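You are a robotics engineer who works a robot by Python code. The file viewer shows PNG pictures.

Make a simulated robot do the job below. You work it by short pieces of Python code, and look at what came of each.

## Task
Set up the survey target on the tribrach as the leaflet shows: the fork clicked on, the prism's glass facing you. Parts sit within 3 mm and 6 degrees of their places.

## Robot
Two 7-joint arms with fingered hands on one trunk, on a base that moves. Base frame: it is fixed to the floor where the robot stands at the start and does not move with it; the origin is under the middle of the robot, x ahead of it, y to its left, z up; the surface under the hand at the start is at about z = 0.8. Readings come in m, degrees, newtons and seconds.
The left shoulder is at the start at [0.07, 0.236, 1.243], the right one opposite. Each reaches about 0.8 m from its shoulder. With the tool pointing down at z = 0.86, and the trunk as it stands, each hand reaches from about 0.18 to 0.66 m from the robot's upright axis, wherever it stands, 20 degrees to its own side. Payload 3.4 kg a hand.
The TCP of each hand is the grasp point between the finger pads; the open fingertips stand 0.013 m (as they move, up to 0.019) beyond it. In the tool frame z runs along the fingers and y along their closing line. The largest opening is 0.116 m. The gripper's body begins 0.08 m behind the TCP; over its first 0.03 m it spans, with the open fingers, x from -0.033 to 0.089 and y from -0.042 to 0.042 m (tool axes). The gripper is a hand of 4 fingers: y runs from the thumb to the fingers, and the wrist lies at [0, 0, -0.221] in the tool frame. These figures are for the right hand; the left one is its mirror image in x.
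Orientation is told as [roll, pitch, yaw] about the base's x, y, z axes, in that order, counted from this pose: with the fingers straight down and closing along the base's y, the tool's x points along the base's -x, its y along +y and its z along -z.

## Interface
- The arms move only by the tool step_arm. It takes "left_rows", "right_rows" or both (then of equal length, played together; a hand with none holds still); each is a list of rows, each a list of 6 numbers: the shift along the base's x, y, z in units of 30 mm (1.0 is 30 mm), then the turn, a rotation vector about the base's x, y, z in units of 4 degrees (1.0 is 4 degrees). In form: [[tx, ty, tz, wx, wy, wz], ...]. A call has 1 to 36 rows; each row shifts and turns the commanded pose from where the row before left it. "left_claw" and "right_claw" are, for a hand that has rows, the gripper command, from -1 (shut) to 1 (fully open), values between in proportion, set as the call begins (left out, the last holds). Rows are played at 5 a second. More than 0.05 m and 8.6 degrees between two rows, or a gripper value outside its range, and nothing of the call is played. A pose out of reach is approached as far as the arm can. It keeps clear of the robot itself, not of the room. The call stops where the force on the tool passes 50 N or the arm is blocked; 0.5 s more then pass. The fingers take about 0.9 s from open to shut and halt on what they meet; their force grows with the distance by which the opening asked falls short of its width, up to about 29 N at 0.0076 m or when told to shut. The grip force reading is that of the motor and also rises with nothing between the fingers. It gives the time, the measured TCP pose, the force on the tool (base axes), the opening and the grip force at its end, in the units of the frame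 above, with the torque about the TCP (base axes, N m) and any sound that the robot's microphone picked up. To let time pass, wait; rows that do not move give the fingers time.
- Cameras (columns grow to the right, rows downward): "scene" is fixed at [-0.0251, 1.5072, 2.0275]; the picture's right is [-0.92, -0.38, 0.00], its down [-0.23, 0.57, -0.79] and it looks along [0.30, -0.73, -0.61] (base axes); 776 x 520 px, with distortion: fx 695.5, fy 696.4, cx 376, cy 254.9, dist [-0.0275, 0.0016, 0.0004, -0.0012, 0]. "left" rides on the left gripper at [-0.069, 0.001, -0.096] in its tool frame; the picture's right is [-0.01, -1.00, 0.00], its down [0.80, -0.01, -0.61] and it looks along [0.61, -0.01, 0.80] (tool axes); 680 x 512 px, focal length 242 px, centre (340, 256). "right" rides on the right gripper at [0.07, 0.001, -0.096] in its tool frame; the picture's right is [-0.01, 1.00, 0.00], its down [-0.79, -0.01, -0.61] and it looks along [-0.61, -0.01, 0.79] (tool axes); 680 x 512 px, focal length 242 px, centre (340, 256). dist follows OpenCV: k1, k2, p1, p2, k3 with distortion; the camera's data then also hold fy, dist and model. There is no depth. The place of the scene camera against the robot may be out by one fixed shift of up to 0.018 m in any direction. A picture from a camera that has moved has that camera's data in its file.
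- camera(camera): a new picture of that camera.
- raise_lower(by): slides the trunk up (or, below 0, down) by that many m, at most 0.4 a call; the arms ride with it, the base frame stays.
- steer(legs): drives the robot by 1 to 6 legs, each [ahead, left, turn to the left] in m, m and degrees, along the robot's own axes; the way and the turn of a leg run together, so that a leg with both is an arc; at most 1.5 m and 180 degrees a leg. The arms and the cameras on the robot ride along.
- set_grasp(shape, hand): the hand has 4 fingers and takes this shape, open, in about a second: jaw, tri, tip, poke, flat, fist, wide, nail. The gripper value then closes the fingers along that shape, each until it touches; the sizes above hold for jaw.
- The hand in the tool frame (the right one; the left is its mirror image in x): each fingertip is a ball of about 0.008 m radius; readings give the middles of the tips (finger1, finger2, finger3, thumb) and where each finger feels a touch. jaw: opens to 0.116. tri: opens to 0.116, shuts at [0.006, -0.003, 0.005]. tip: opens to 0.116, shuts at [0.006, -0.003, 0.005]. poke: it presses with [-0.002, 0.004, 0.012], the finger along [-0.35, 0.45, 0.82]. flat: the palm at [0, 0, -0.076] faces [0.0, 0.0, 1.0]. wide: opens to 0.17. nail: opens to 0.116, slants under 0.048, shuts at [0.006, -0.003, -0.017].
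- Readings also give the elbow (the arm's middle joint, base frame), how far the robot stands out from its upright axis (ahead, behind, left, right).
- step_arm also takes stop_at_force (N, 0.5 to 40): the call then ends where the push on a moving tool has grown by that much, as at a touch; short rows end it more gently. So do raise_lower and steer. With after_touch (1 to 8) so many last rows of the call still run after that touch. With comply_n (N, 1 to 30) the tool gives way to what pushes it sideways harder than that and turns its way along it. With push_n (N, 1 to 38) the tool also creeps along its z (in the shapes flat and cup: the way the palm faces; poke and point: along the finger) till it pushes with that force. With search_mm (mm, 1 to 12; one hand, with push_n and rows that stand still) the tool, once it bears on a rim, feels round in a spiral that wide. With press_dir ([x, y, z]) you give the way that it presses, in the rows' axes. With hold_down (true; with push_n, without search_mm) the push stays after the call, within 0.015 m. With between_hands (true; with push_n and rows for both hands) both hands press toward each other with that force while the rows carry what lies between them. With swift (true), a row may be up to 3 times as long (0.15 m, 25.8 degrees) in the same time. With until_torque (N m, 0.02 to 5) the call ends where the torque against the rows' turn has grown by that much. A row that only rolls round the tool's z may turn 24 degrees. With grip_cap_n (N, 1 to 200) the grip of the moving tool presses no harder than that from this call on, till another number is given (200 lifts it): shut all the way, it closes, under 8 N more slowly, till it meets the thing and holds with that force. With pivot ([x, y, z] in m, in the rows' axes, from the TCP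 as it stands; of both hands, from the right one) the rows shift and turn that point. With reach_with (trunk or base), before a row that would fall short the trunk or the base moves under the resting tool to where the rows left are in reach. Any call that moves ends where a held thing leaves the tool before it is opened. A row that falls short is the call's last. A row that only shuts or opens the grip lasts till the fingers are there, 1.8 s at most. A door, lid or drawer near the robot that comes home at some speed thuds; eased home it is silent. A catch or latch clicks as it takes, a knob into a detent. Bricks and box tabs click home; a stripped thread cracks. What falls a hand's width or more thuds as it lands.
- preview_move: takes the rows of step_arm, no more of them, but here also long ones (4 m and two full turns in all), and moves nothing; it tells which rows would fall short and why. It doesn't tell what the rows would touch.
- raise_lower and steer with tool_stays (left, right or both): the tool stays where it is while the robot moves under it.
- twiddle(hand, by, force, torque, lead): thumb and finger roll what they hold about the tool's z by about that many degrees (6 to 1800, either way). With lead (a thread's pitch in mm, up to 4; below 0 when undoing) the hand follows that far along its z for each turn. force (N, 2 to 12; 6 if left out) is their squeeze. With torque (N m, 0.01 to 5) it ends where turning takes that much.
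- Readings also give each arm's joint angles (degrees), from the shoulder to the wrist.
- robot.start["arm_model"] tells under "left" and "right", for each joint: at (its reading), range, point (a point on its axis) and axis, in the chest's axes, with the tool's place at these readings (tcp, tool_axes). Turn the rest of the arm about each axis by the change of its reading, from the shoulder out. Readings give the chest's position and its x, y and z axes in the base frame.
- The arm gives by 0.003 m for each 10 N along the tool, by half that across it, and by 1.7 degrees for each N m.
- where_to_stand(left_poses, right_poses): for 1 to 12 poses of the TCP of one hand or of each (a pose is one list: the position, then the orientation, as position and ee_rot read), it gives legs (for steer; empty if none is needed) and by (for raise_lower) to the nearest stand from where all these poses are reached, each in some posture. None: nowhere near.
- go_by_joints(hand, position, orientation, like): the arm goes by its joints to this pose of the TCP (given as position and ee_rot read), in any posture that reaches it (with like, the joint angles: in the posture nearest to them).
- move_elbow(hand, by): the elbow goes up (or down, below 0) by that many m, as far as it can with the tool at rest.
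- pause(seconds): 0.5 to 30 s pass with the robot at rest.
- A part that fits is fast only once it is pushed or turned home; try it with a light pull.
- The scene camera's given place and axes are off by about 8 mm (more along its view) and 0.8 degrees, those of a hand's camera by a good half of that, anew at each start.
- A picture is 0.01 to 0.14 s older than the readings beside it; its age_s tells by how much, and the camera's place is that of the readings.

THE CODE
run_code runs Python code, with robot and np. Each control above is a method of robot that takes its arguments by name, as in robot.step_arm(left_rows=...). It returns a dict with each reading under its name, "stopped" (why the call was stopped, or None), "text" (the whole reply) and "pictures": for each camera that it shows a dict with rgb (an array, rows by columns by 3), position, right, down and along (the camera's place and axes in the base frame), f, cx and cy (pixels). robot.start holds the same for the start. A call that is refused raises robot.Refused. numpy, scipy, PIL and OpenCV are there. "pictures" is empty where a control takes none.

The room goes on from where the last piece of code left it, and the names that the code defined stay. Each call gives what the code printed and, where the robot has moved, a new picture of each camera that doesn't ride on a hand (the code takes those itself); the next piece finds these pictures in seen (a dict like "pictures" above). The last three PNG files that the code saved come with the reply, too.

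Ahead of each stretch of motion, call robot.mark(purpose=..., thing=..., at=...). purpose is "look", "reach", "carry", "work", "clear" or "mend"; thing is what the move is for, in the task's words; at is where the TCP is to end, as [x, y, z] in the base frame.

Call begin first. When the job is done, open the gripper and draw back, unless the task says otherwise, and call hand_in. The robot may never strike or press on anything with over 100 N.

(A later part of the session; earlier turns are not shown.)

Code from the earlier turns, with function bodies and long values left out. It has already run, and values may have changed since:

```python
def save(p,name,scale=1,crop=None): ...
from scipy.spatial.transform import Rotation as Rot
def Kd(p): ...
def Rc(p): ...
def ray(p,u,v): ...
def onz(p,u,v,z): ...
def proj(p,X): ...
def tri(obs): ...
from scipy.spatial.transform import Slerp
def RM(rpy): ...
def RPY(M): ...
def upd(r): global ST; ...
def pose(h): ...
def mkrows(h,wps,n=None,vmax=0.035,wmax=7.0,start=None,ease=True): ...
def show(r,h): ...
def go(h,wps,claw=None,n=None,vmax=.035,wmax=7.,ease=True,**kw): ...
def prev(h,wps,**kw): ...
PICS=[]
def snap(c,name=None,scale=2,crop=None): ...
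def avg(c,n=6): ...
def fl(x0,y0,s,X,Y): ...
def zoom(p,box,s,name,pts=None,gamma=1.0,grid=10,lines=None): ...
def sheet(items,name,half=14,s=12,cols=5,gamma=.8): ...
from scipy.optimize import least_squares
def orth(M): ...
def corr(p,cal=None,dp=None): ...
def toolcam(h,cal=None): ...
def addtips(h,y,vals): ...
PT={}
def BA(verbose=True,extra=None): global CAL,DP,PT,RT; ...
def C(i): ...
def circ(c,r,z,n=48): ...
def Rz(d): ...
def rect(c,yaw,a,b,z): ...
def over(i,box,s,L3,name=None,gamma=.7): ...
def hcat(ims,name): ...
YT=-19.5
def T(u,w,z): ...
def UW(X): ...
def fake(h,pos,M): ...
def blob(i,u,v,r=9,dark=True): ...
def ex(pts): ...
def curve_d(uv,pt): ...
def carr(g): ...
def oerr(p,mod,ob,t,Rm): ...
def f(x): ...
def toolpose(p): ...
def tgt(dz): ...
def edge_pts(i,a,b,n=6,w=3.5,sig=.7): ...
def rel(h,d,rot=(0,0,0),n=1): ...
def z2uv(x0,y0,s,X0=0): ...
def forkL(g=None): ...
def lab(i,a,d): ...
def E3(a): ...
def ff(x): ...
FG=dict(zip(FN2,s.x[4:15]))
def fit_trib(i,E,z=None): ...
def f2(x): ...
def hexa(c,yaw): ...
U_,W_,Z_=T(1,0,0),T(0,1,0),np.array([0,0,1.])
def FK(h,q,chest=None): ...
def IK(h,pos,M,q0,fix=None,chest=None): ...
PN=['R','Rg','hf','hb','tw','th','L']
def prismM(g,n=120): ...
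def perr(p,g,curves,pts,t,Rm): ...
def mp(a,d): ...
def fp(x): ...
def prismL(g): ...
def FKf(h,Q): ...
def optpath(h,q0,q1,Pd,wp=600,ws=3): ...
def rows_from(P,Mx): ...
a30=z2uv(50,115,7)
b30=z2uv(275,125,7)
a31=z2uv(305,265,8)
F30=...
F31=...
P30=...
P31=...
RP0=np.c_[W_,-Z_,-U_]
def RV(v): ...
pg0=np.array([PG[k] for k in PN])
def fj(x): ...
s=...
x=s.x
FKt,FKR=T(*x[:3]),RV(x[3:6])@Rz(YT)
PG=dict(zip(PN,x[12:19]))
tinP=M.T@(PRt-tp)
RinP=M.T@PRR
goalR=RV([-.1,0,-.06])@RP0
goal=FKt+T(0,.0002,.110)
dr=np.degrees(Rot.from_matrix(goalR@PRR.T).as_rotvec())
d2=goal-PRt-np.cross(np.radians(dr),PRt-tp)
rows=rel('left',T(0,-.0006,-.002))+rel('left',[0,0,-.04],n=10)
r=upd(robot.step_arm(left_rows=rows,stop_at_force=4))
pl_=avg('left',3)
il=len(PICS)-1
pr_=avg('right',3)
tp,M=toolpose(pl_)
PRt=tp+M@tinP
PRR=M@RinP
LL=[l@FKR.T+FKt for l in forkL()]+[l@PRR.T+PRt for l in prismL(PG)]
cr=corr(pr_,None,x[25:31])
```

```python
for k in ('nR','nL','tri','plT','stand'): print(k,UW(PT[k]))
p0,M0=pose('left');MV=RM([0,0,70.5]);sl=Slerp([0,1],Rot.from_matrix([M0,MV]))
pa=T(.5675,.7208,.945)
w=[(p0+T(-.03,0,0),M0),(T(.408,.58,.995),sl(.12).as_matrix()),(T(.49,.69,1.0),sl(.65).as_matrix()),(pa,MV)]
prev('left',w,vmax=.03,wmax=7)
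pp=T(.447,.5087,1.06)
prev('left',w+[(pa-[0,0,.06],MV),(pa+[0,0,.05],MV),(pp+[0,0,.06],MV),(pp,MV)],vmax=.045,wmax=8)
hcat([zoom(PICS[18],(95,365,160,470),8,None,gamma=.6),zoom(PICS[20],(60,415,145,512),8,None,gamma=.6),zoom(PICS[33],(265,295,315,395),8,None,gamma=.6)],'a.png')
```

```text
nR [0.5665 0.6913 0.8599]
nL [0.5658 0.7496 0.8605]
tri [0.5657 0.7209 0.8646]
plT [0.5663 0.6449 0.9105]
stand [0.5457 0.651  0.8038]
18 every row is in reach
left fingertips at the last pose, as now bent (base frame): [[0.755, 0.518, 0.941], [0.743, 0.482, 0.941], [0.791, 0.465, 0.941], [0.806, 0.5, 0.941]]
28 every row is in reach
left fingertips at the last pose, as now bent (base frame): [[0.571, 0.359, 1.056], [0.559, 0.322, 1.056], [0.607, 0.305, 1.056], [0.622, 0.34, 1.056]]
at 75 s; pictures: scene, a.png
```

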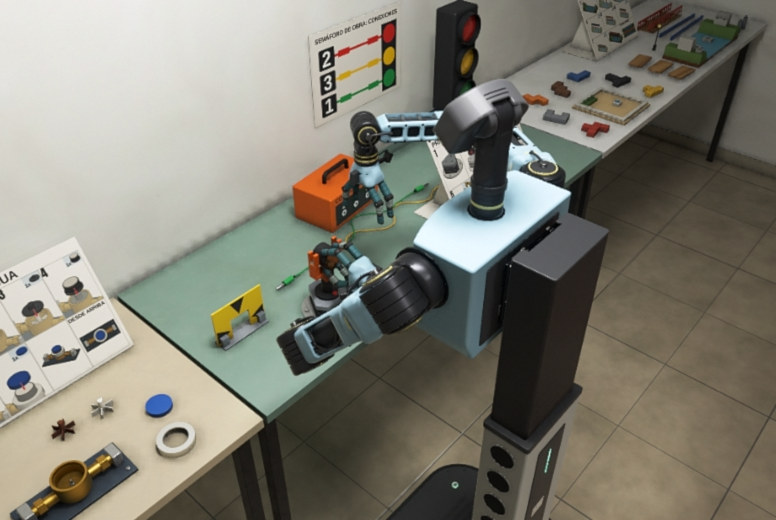

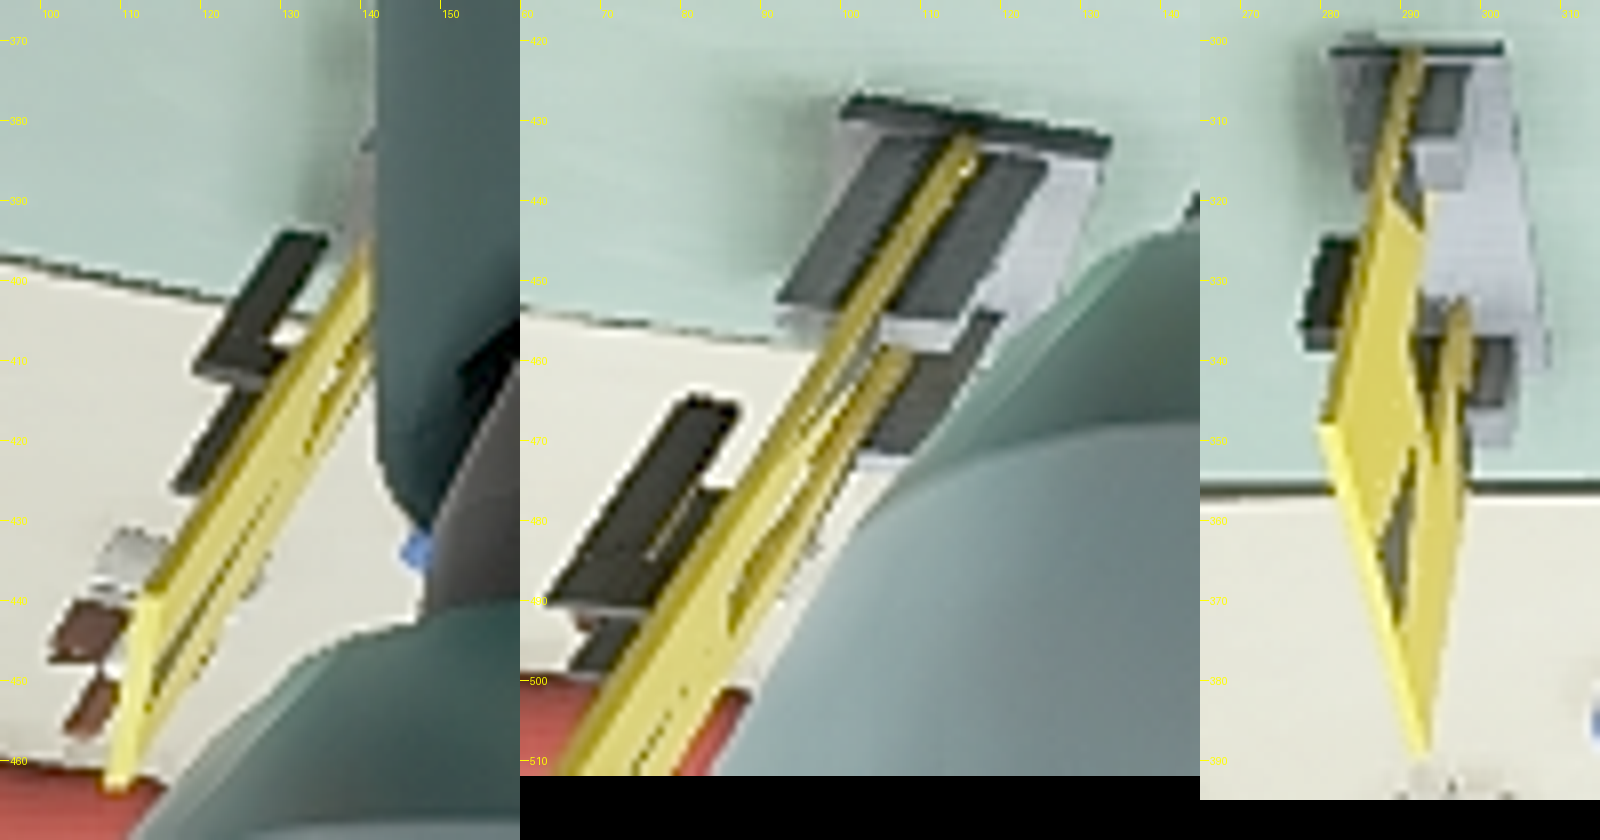

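```python
robot.mark(purpose='clear',thing='prism',at=[float(v) for v in p0+T(-.032,0,0)])
r=upd(robot.step_arm(left_rows=[[0]*6]*3,left_claw=-0.195));show(r,'left');print(r['left_fingertips'])
if 'left_touch' not in r or len(r['left_touch'])<=2:
    r=upd(robot.step_arm(left_rows=rel('left',T(-.012,0,0),n=2)+rel('left',T(-.02,0,0),n=2),stop_at_force=3));show(r,'left')
pl_=avg('left',3);pr_=avg('right',3)
zoom(pl_,(170,100,500,305),5,'a.png',gamma=.6)
zoom(pr_,(290,240,420,390),7,'b.png',gamma=.6)
```

```text
t 76.8 stopped None
  position [0.5909, 0.3302, 0.9754]
  ee_rot [-89.6, -1.6, 71.0]
  wrist_force [0.0, -1.3, 0.3]
  torque [0.0, 0.01, -0.02]
  opening 0.0456
  gripper_force 0.1
  joint angles [44.2, 16.3, -98.4, 101.4, -47.5, -93.1, -82.5]
  elbow [0.4732, 0.6869, 1.0474]
  * left_mean force [-0.53, -0.06, -0.03]
  * left_touch [[-0.0177, 0.0347, 0.0078], None, None, None]
  * right_mean force [0.18, 0.14, -0.07]
  * left joints allow a turn about the tool's z of [140.0, -270.0]
[[-0.0193, 0.0318, 0.004], [0.0183, 0.0287, 0.0035], [0.019, -0.0298, 0.0039], [-0.0194, -0.031, 0.0044]]
pic 36 left
pic 37 right
at 77 s; pictures: scene, a.png, b.png
```

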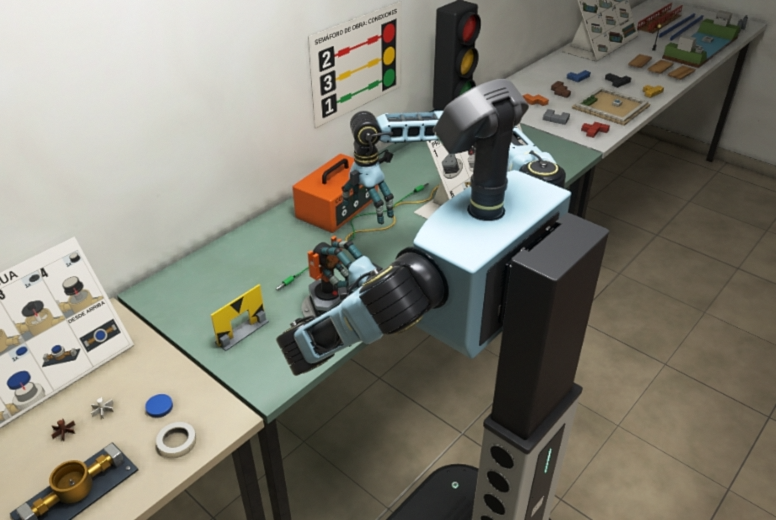

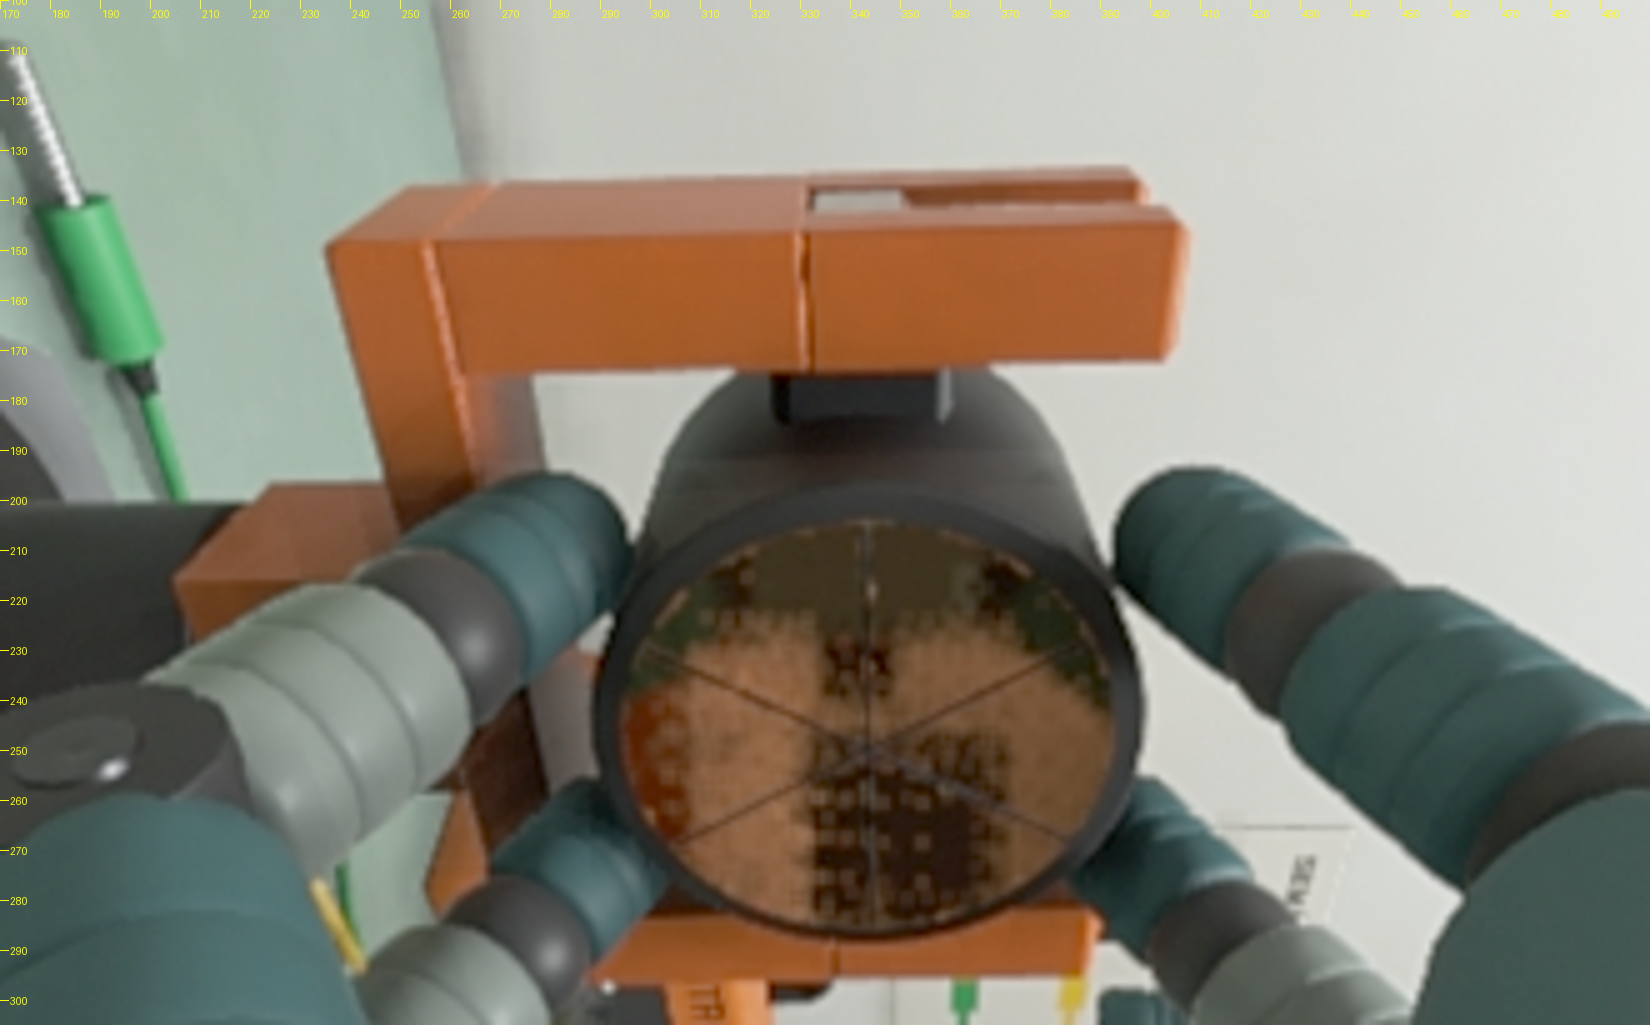

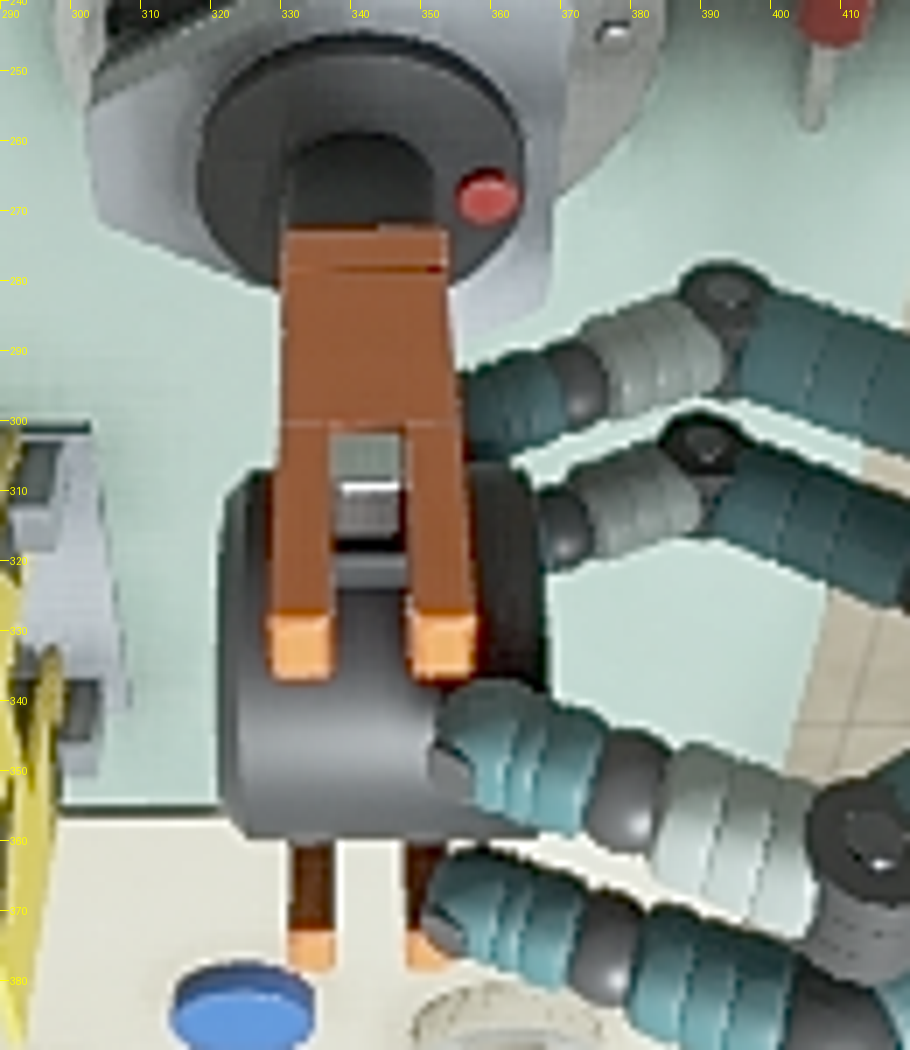

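```python
r=upd(robot.step_arm(left_rows=rel('left',T(-.012,0,0),n=2)+rel('left',T(-.02,0,0),n=2),stop_at_force=3));show(r,'left')
pl_=avg('left',3);pr_=avg('right',3)
zoom(pl_,(170,80,500,305),5,'a.png',gamma=.6)
zoom(pr_,(290,240,420,390),7,'b.png',gamma=.6)
p0,M0=pose('left');sl=Slerp([0,1],Rot.from_matrix([M0,MV]))
w=[(T(.408,.58,.995),sl(.12).as_matrix()),(T(.49,.69,1.0),sl(.65).as_matrix()),(pa,MV)]
prev('left',w,vmax=.03,wmax=7)
```

```text
t 78.6 stopped None
  position [0.5579, 0.3428, 0.9755]
  ee_rot [-89.6, -1.6, 70.9]
  wrist_force [0.8, -0.3, -1.1]
  torque [0.02, 0.03, 0.0]
  opening 0.0463
  gripper_force 0.2
  joint angles [41.9, 16.6, -100.5, 105.6, -50.5, -97.4, -84.2]
  elbow [0.462, 0.6902, 1.0383]
  * left joints allow a turn about the tool's z of [140.0, -270.0]
pic 38 left
pic 39 right
17 every row is in reach
left fingertips at the last pose, as now bent (base frame): [[0.753, 0.518, 0.941], [0.741, 0.482, 0.941], [0.8, 0.461, 0.941], [0.812, 0.496, 0.94]]
at 79 s; pictures: scene, a.png, b.png
```

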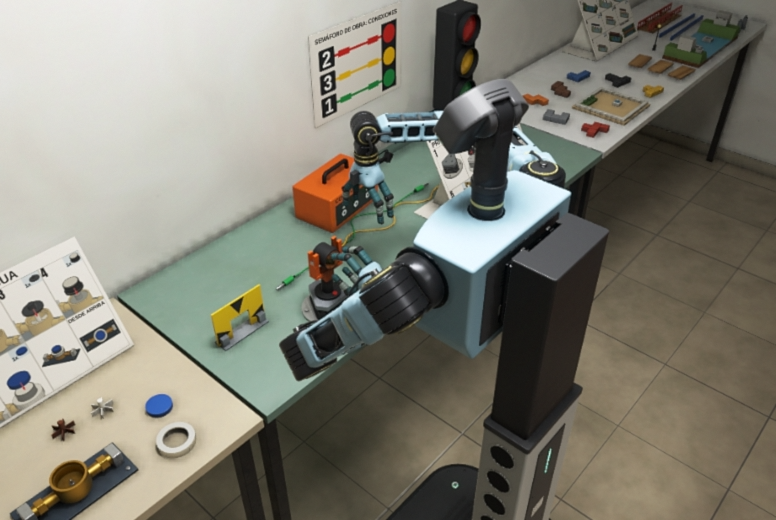

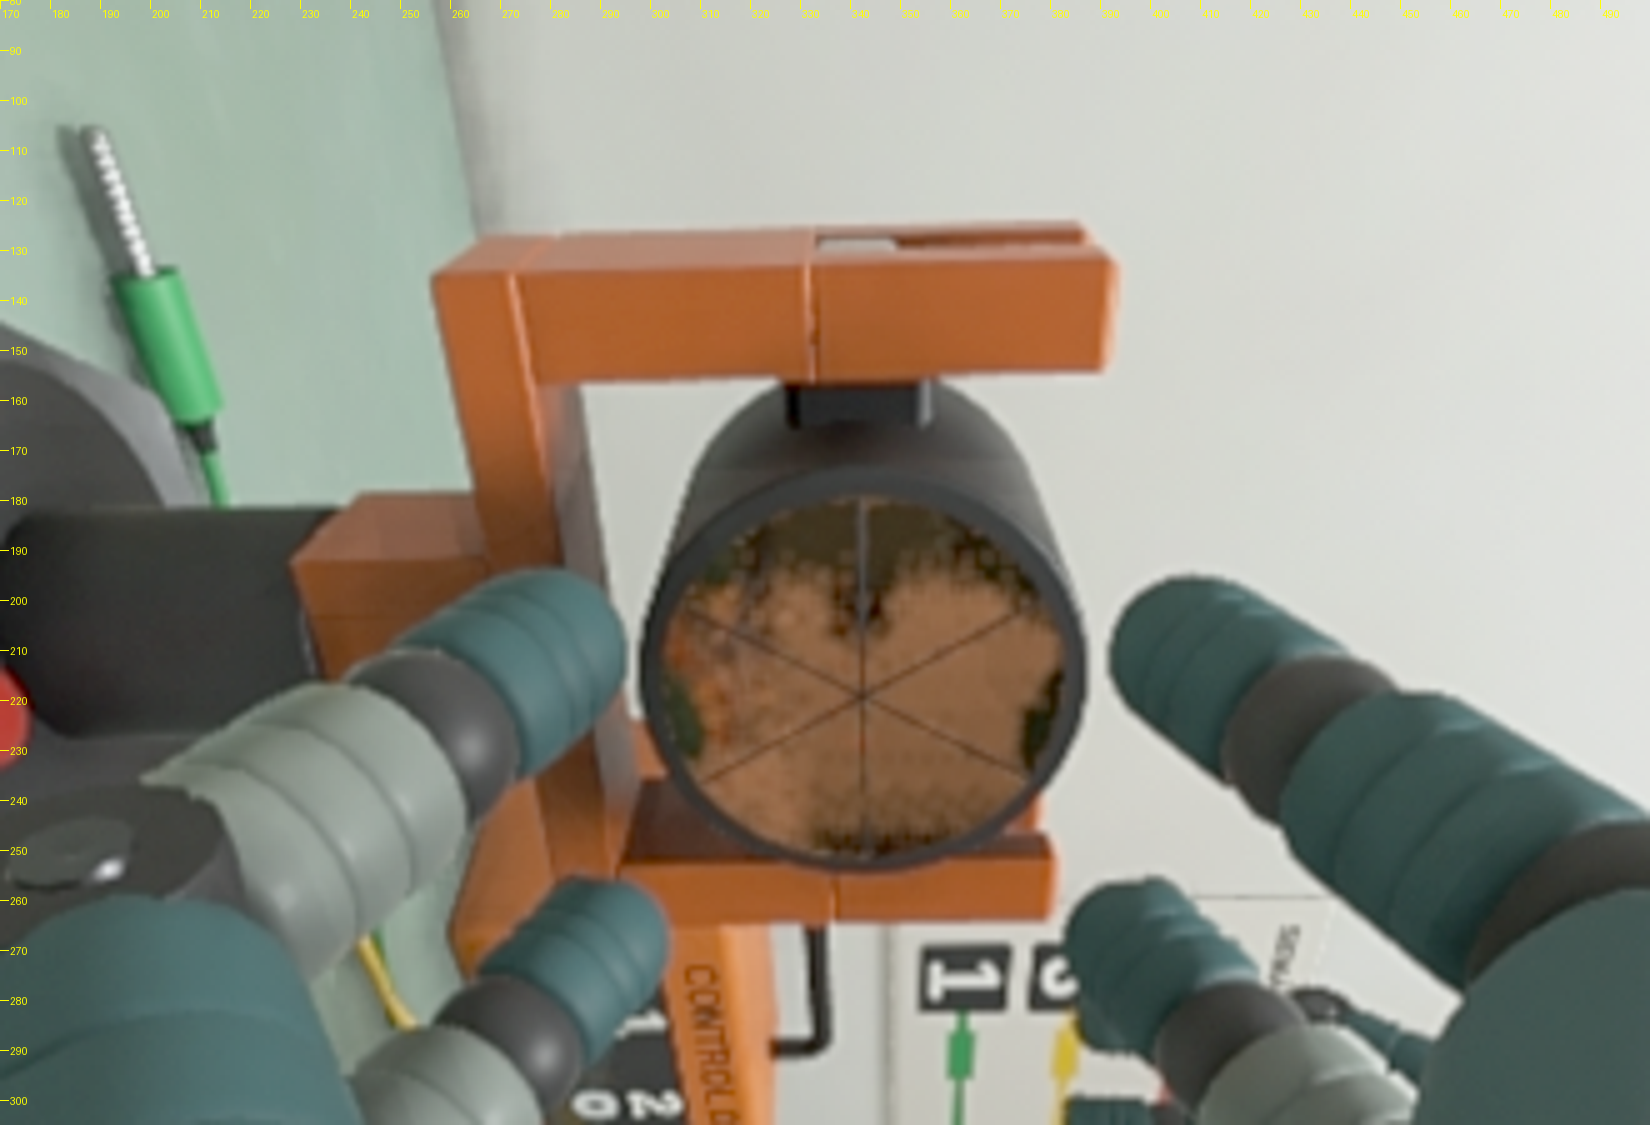

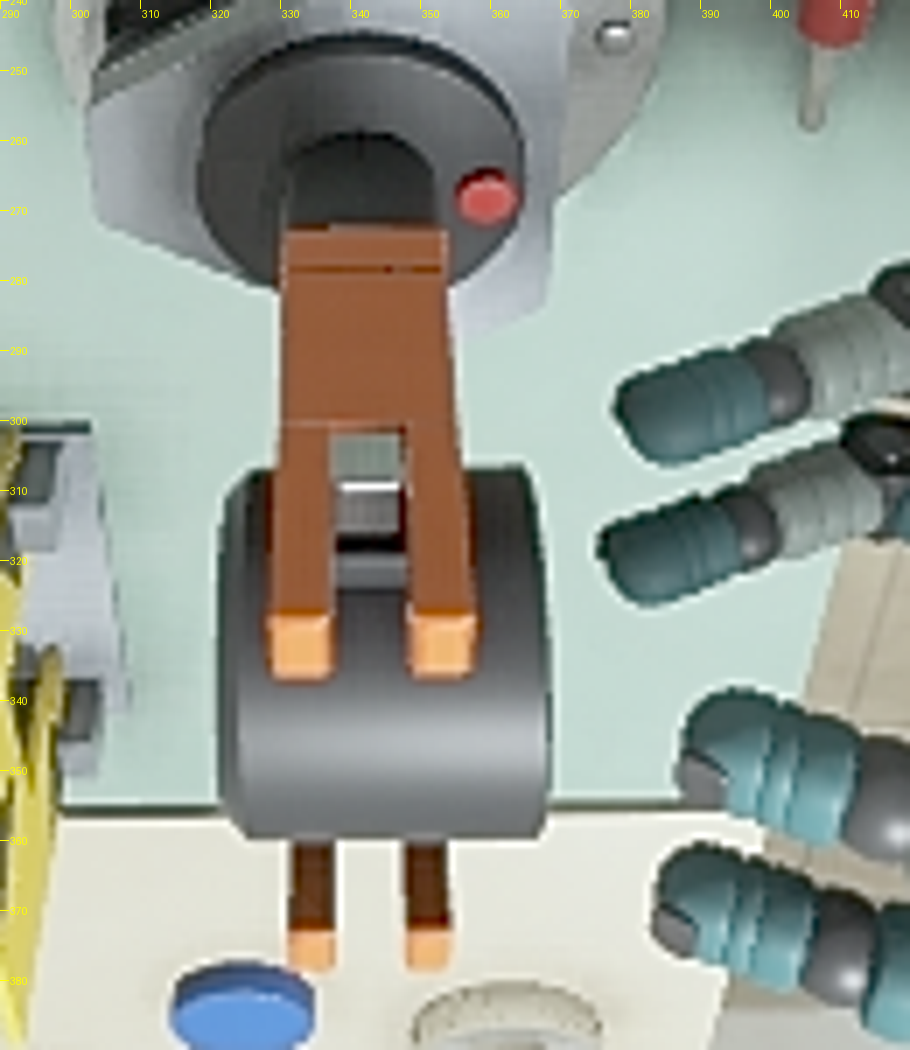

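```python
robot.mark(purpose='reach',thing='target plate',at=[float(v) for v in pa-[0,0,.055]])
r=go('left',w,vmax=.03,wmax=7,claw=-0.3);print(UW(r['left_position']))
p=avg('left',3);save(p,'a.png',2)
zoom(p,(270,60,420,340),5,'b.png',gamma=.6)
```

```text
t 82.9 stopped None
  position [0.7781, 0.4902, 0.9445]
  ee_rot [-0.1, -0.3, 70.2]
  wrist_force [0.5, 1.0, 0.2]
  torque [0.01, 0.02, -0.03]
  opening 0.0403
  gripper_force 0.1
  joint angles [71.3, 22.7, -66.8, 54.0, 66.5, -91.8, -153.0]
  elbow [0.5451, 0.6957, 1.1663]
  * left joints allow a turn about the tool's z of [20.0, -340.0]
[0.5698 0.7218 0.9445]
pic 40 left
at 83 s; pictures: scene, a.png, b.png
```

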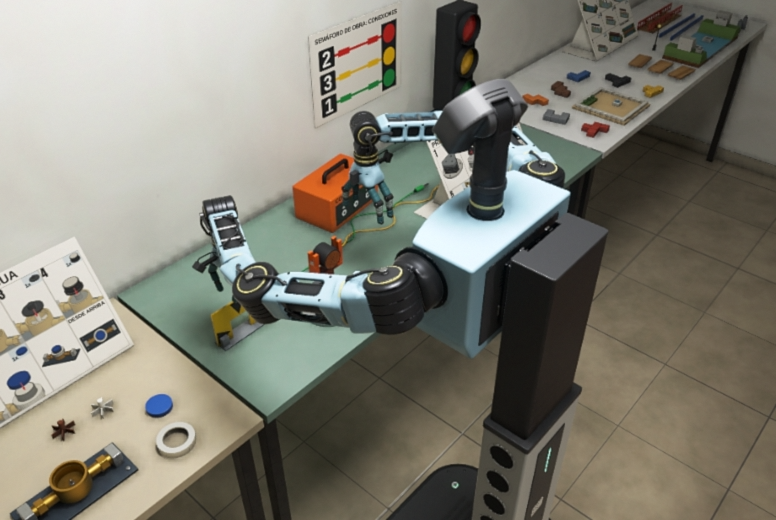

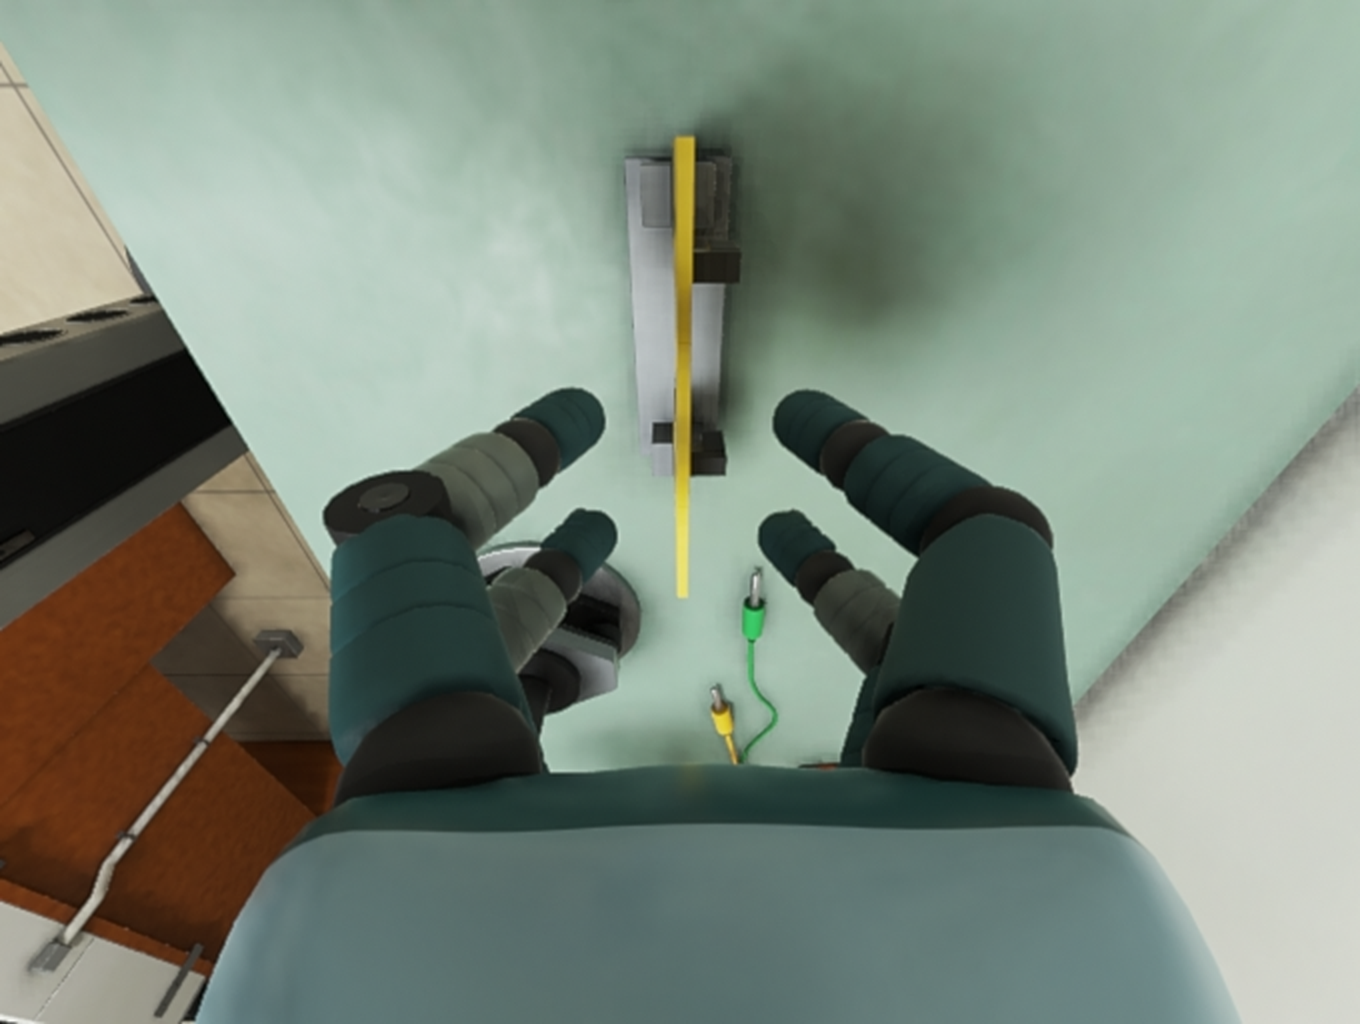

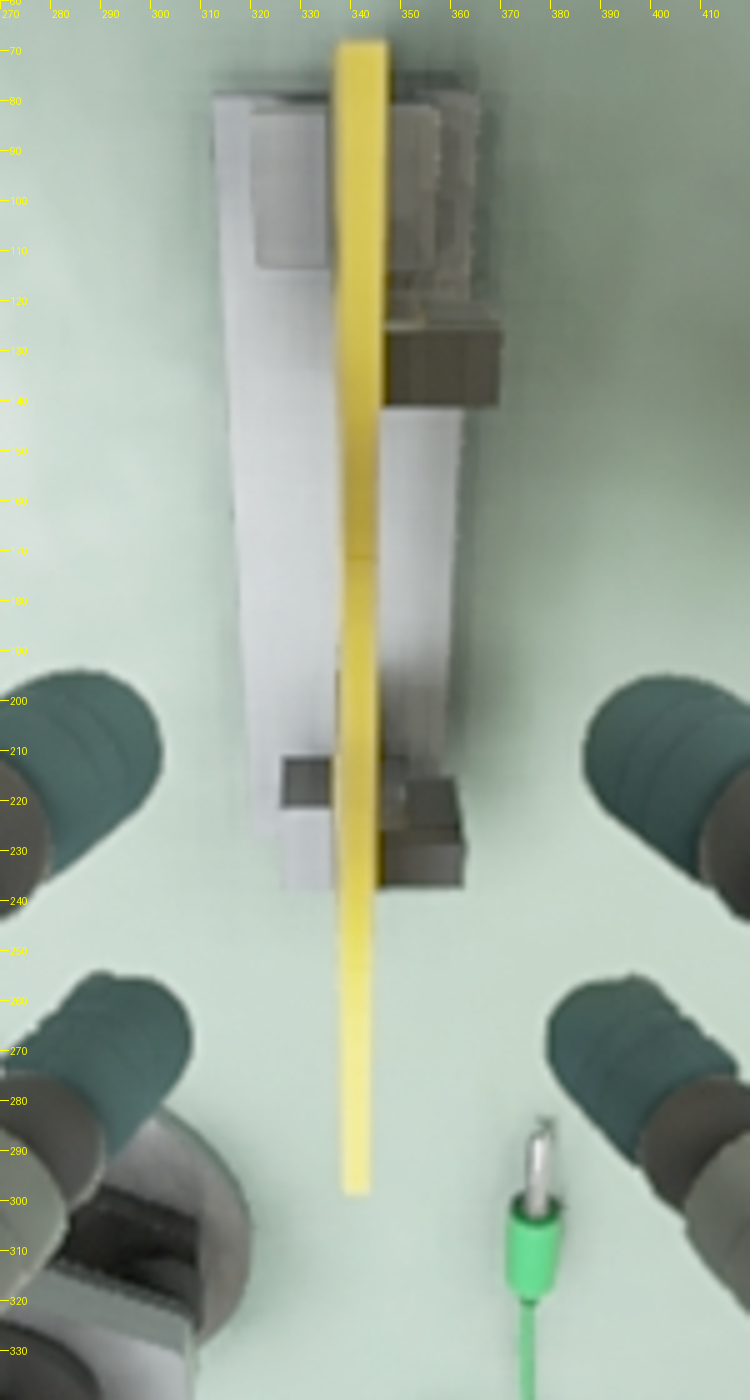

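```python
a40=z2uv(270,60,5);a20=z2uv(60,415,8,520);a18b=z2uv(95,365,8);a33=z2uv(265,295,8,1200);idn=lambda u,v:(u,v)
TO=lab(40,a40,{'-t,W,0':(335,41),'t,W,0':(388,41),'-t,-W,0':(344,1194),'t,-W,0':(371,1194),'xb,yo,zt':(502,332),'xb,yi,zt':(500,406),'xb,-yi,zt':(466,843),'xb,-yo,zt':(464,888),'xb,-yi,zb':(456,777),'xf,-yi,zb':(407,777)})+\
lab(9,idn,{'-t,-W,0':(550.9,349.9),'-t,W,0':(659.3,349.6),'-t,-N,zn':(558.3,320.2),'-t,N,zn':(596.6,320.1),'-t,N,zh':(570.3,294.0)})+\
lab(12,idn,{'-t,-W,0':(575,300.3),'t,-W,0':(572.3,303.8)})+\
lab(27,idn,{'-t,-N,zn':(616,170),'-t,N,zn':(630,59.3),'-t,N,zh':(546.5,62),'-t,-N,zh':(550,147.5)})+\
lab(20,a20,{'xb,-yo,zb':(686,397),'xf,-yo,zb':(741,403),'xb,-yo,zt':(543,603)})+\
lab(18,a18b,{'xb,-yo,zb':(282,230),'xf,-yo,zb':(330,234),'xb,-yo,zt':(192,370),'xf,-yo,zu':(270,340),'t,-W,0':(137,596),'-t,-W,0':(160,598),'t,W,0':(104,786)})+\
lab(33,a33,{'xb,-yo,zb':(1322,236),'xb,-yo,zt':(1298,325),'xb,-yi,zt':(1304,352),'t,-W,0':(1320,424),'0,W,0':(1424,758)})
TN=['t','W','zh','N','zn','yo','yi','xb','xf','zt','zb','zu'];ids=[40,9,12,27,20,18,33]
def ft(x):
    g=dict(zip(TN,x[6:18]));e=[]
    cp={i:corr(PICS[i],None,x[18+6*k:24+6*k]) for k,i in enumerate(ids)}
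    for i,sx,uv in TO: e+=list(proj(cp[i],RV(x[3:6])@Rz(YT)@np.array(eval(sx,g))+T(*x[:3]))[0]-uv)
    return np.r_[np.array(e)/.5,x[18:]/np.tile([.0006]*3+[.003]*3,len(ids)),x[3]/.2]
s=least_squares(ft,np.r_[.568,.7208,.9105,0,0,0,.002,.076,-.106,.029,-.05,.045,.035,.02,.011,-.04,-.07,-.048,np.zeros(6*len(ids))],x_scale=[.001]*3+[1]*3+[.001]*(12+6*len(ids)),loss='soft_l1')
xt=s.x;TG=dict(zip(TN,xt[6:18]));print(xt[:6],{k:round(float(v)*1000,1) for k,v in TG.items()});print(np.round(s.fun[:2*len(TO)]/2,1));print(xt[18:24])
def plateL(g):
    t,W,zh,N,zn,yo,yi,xb,xf,zt,zb,zu=[g[k] for k in TN];L=[]
    for x in (-t,t): L.append(np.array([[x,y,z] for y,z in [(-W,0),(W,0),(W,zh),(N,zh),(N,zn),(-N,zn),(-N,zh),(-W,zh),(-W,0)]]))
    for y in (-W,W): L.append(np.array([[-t,y,0],[t,y,0]]))
    for y in (-yo,-yi,yi,yo): L.append(np.array([[x,y,z] for x,z in [(t,zt),(xb,zt),(xb,zb),(xf,zb),(xf,zu),(t,zu)]]))
    for sg in (-1,1):
        for x,z in [(xb,zt),(xb,zb),(xf,zb)]: L.append(np.array([[x,sg*yi,z],[x,sg*yo,z]]))
    return L
```

```text
[0.5687 0.7204 0.9105 0.0807 0.7771 0.1621] {'t': 2.3, 'W': 75.0, 'zh': -104.5, 'N': 29.1, 'zn': -49.7, 'yo': 44.5, 'yi': 35.5, 'xb': 20.3, 'xf': 11.1, 'zt': -43.9, 'zb': -70.3, 'zu': -50.8}
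[ 0.2 -0.  -0.2 -0.  -0.1 -0.2  0.1 -0.3  0.1  0.2 -0.5 -0.   0.4  0.7
  0.2  0.4 -0.3 -0.3 -0.  -0.2 -0.2  0.   0.2  0.1  0.3 -0.  -0.2 -0.
 -0.1 -0.2  0.2 -0.  -0.1 -0.1 -0.1  0.5 -0.  -0.4  0.3  0.5 -0.  -0.3
 -0.5 -0.1  0.2  0.2  0.1 -0.2  0.1 -0.1 -0.   0.7  0.1 -0.8 -0.5 -0.3
 -0.3  0.1  0.4  0.4  0.2 -0.   0.  -0.2  0.1  0.4  0.2 -0.2 -0.6  0.2
 -0.2 -0.1]
[-0.0001 -0.0002  0.0001 -0.0011  0.0003  0.0005]
at 83 s; pictures: none, as the robot has not moved
```

```python
tp,M=toolpose(PICS[40]);print(UW(tp),RPY(M))
gp=T(.5683,.7204,.8835)
rows=mkrows('left',[(gp,[0,0,70.6])],vmax=.018,start=(tp,M))
r=upd(robot.step_arm(left_rows=rows,left_claw=-0.55));show(r,'left');print(UW(r['left_position']))
p=avg('left',2);i=len(PICS)-1;print(UW(toolpose(p)[0]))
PLR,PLt=RV(xt[3:6])@Rz(YT),T(*xt[:3])
over(i,(270,40,420,400),3,[l@PLR.T+PLt for l in plateL(TG)],'a.png')
```

```text
[0.5696 0.7214 0.9457] [-0.1198 -0.1875 70.109 ]
t 85.4 stopped None
  position [0.7745, 0.4904, 0.8819]
  ee_rot [-0.3, -0.3, 70.6]
  wrist_force [0.8, 0.4, 0.1]
  torque [0.0, 0.01, 0.01]
  opening 0.0259
  gripper_force 0.0
  joint angles [66.4, 19.7, -67.8, 47.6, 64.2, -84.5, -155.1]
  elbow [0.5366, 0.6815, 1.1447]
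  * left joints allow a turn about the tool's z of [10.0, -340.0]
[0.5664 0.7208 0.8819]
pic 41 left
[0.5688 0.7208 0.8828]
at 85 s; pictures: scene, a.png
```

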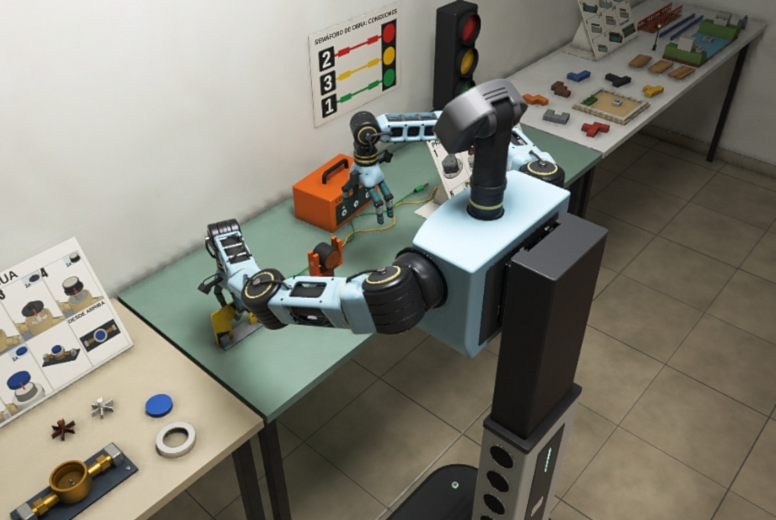

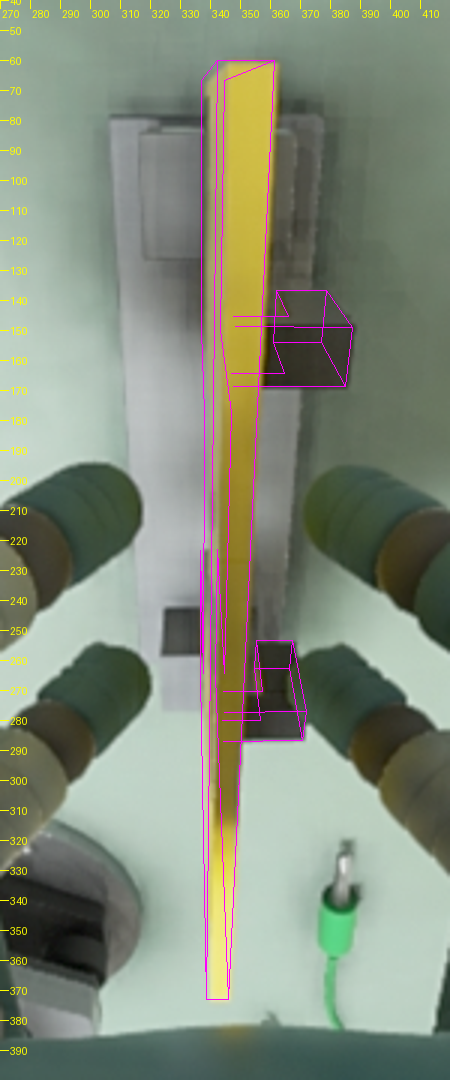

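```python
r=upd(robot.step_arm(left_rows=[[0]*6]*3,left_claw=-1,grip_cap_n=18)); show(r,'left'); print(r['left_fingertips'])
p=avg('left',2);i=len(PICS)-1
over(i,(270,40,420,400),3,[l@PLR.T+PLt for l in plateL(TG)],'a.png')
tp,M=toolpose(p)
w=[(tp+[0,0,.045],M),(T(.535,.705,1.025),MV),(T(.48,.635,1.098),MV),(T(.448,.5087,1.095),MV)]
rowsC=mkrows('left',w,vmax=.028,start=(tp,M));print(len(rowsC),robot.preview_move(left_rows=rowsC)['text'])
Pp=tp+np.cumsum(np.array(rowsC)[:,:3]*.03,0);print([np.round(UW(q),3).tolist() for q in Pp])
```

```text
t 87.5 stopped None
  position [0.7745, 0.49, 0.8818]
  ee_rot [-0.2, -0.3, 70.6]
  wrist_force [0.0, 0.7, -0.2]
  torque [0.03, 0.0, 0.0]
  opening 0.0
  gripper_force 18.3
  joint angles [66.4, 19.6, -67.8, 47.5, 64.2, -84.6, -155.1]
  elbow [0.5366, 0.6815, 1.1447]
  * left_mean force [-0.06, -0.05, 0.07]
  * left_touch [[-0.019, 0.0038, 0.0042], [0.0193, 0.0034, 0.0049], [0.0191, -0.0007, 0.0039], [-0.0182, -0.0018, 0.0042]]
  * right_mean force [0.02, 0.04, -0.17]
  * left joints allow a turn about the tool's z of [10.0, -340.0]
[[-0.0191, 0.0076, 0.0038], [0.0187, 0.0068, 0.0044], [0.018, -0.0058, 0.0045], [-0.0184, -0.0058, 0.0045]]
pic 42 left
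18 every row is in reach
left fingertips at the last pose, as now bent (base frame): [[0.59, 0.35, 1.091], [0.578, 0.314, 1.091], [0.59, 0.31, 1.091], [0.602, 0.345, 1.091]]
[[0.569, 0.72, 0.894], [0.569, 0.72, 0.914], [0.568, 0.72, 0.937], [0.564, 0.718, 0.961], [0.555, 0.714, 0.984], [0.545, 0.71, 1.006], [0.535, 0.705, 1.025], [0.524, 0.697, 1.045], [0.512, 0.684, 1.065], [0.5, 0.667, 1.083], [0.488, 0.649, 1.095], [0.478, 0.632, 1.098], [0.47, 0.613, 1.098], [0.463, 0.592, 1.098], [0.457, 0.569, 1.097], [0.453, 0.544, 1.097], [0.449, 0.521, 1.096], [0.448, 0.509, 1.095]]
at 87 s; pictures: scene, a.png
```

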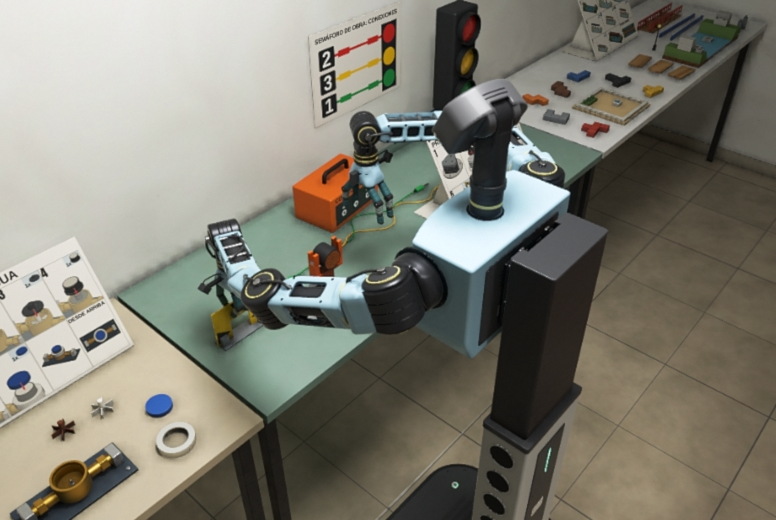

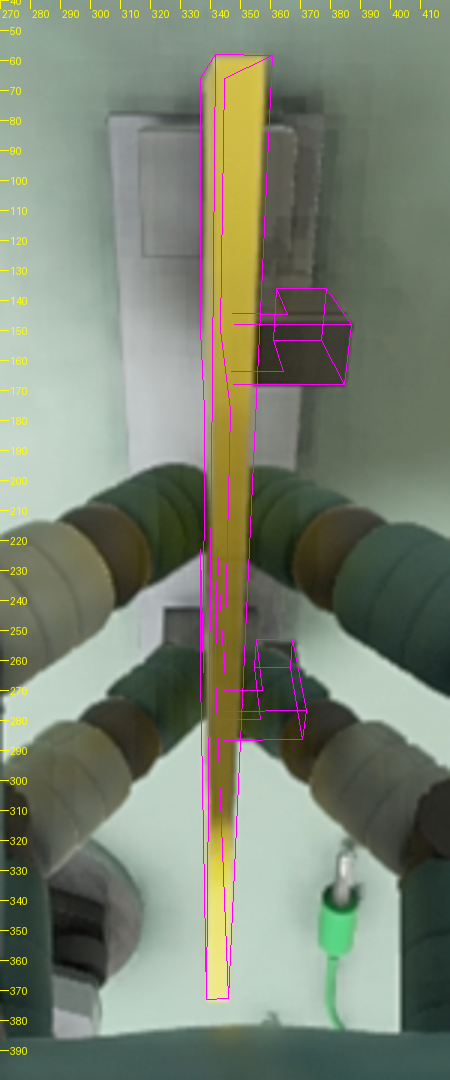

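```python
robot.mark(purpose='carry',thing='target plate',at=[float(v) for v in T(.448,.5087,1.095)])
r=upd(robot.step_arm(left_rows=rowsC[:3]));show(r,'left')
p=snap('right');zoom(p,(255,280,400,420),6,'a.png')
if r['stopped'] is None and r['left_wrist_force'][2]>-2.5:
    r=upd(robot.step_arm(left_rows=rowsC[3:]));show(r,'left');print(UW(r['left_position']))
    pl_=avg('left',3);pr_=avg('right',3);print(UW(toolpose(pl_)[0]))
    zoom(pl_,(270,40,420,400),4,'b.png',gamma=.6)
    zoom(pr_,(255,240,420,430),6,'c.png',gamma=.6)
```

```text
t 88.7 stopped None
  position [0.7752, 0.4883, 0.9373]
  ee_rot [-0.1, 0.0, 70.8]
  wrist_force [0.5, 0.4, -1.5]
  torque [-0.01, 0.02, -0.02]
  opening 0.0
  gripper_force 18.3
  joint angles [70.0, 22.4, -65.7, 53.7, 65.5, -91.5, -152.8]
  elbow [0.5451, 0.6928, 1.1657]
  * left_touch [[-0.0192, 0.0026, 0.0044], [0.0188, 0.002, 0.005], [0.0188, -0.0024, 0.0036], [-0.0185, -0.0004, 0.004]]
  * left joints allow a turn about the tool's z of [20.0, -340.0]
pic 43 right
t 92.9 stopped None
  position [0.5911, 0.3295, 1.0962]
  ee_rot [0.0, 0.0, 70.8]
  wrist_force [-0.7, -0.3, -0.2]
  torque [0.0, 0.01, 0.03]
  opening 0.0
  gripper_force 18.2
  joint angles [89.9, 9.6, -76.4, 77.7, 86.8, -103.2, -112.1]
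  elbow [0.5469, 0.628, 1.2504]
  * left_touch [[-0.0188, 0.003, 0.0038], [0.0186, 0.0017, 0.0043], [0.0193, -0.0021, 0.0045], [-0.0176, -0.0013, 0.0035]]
  * left joints allow a turn about the tool's z of [60.0, -280.0]
[0.4472 0.5079 1.0962]
pic 44 left
pic 45 right
[0.4476 0.5085 1.0954]
at 93 s; pictures: scene, a.png, b.png, c.png
```

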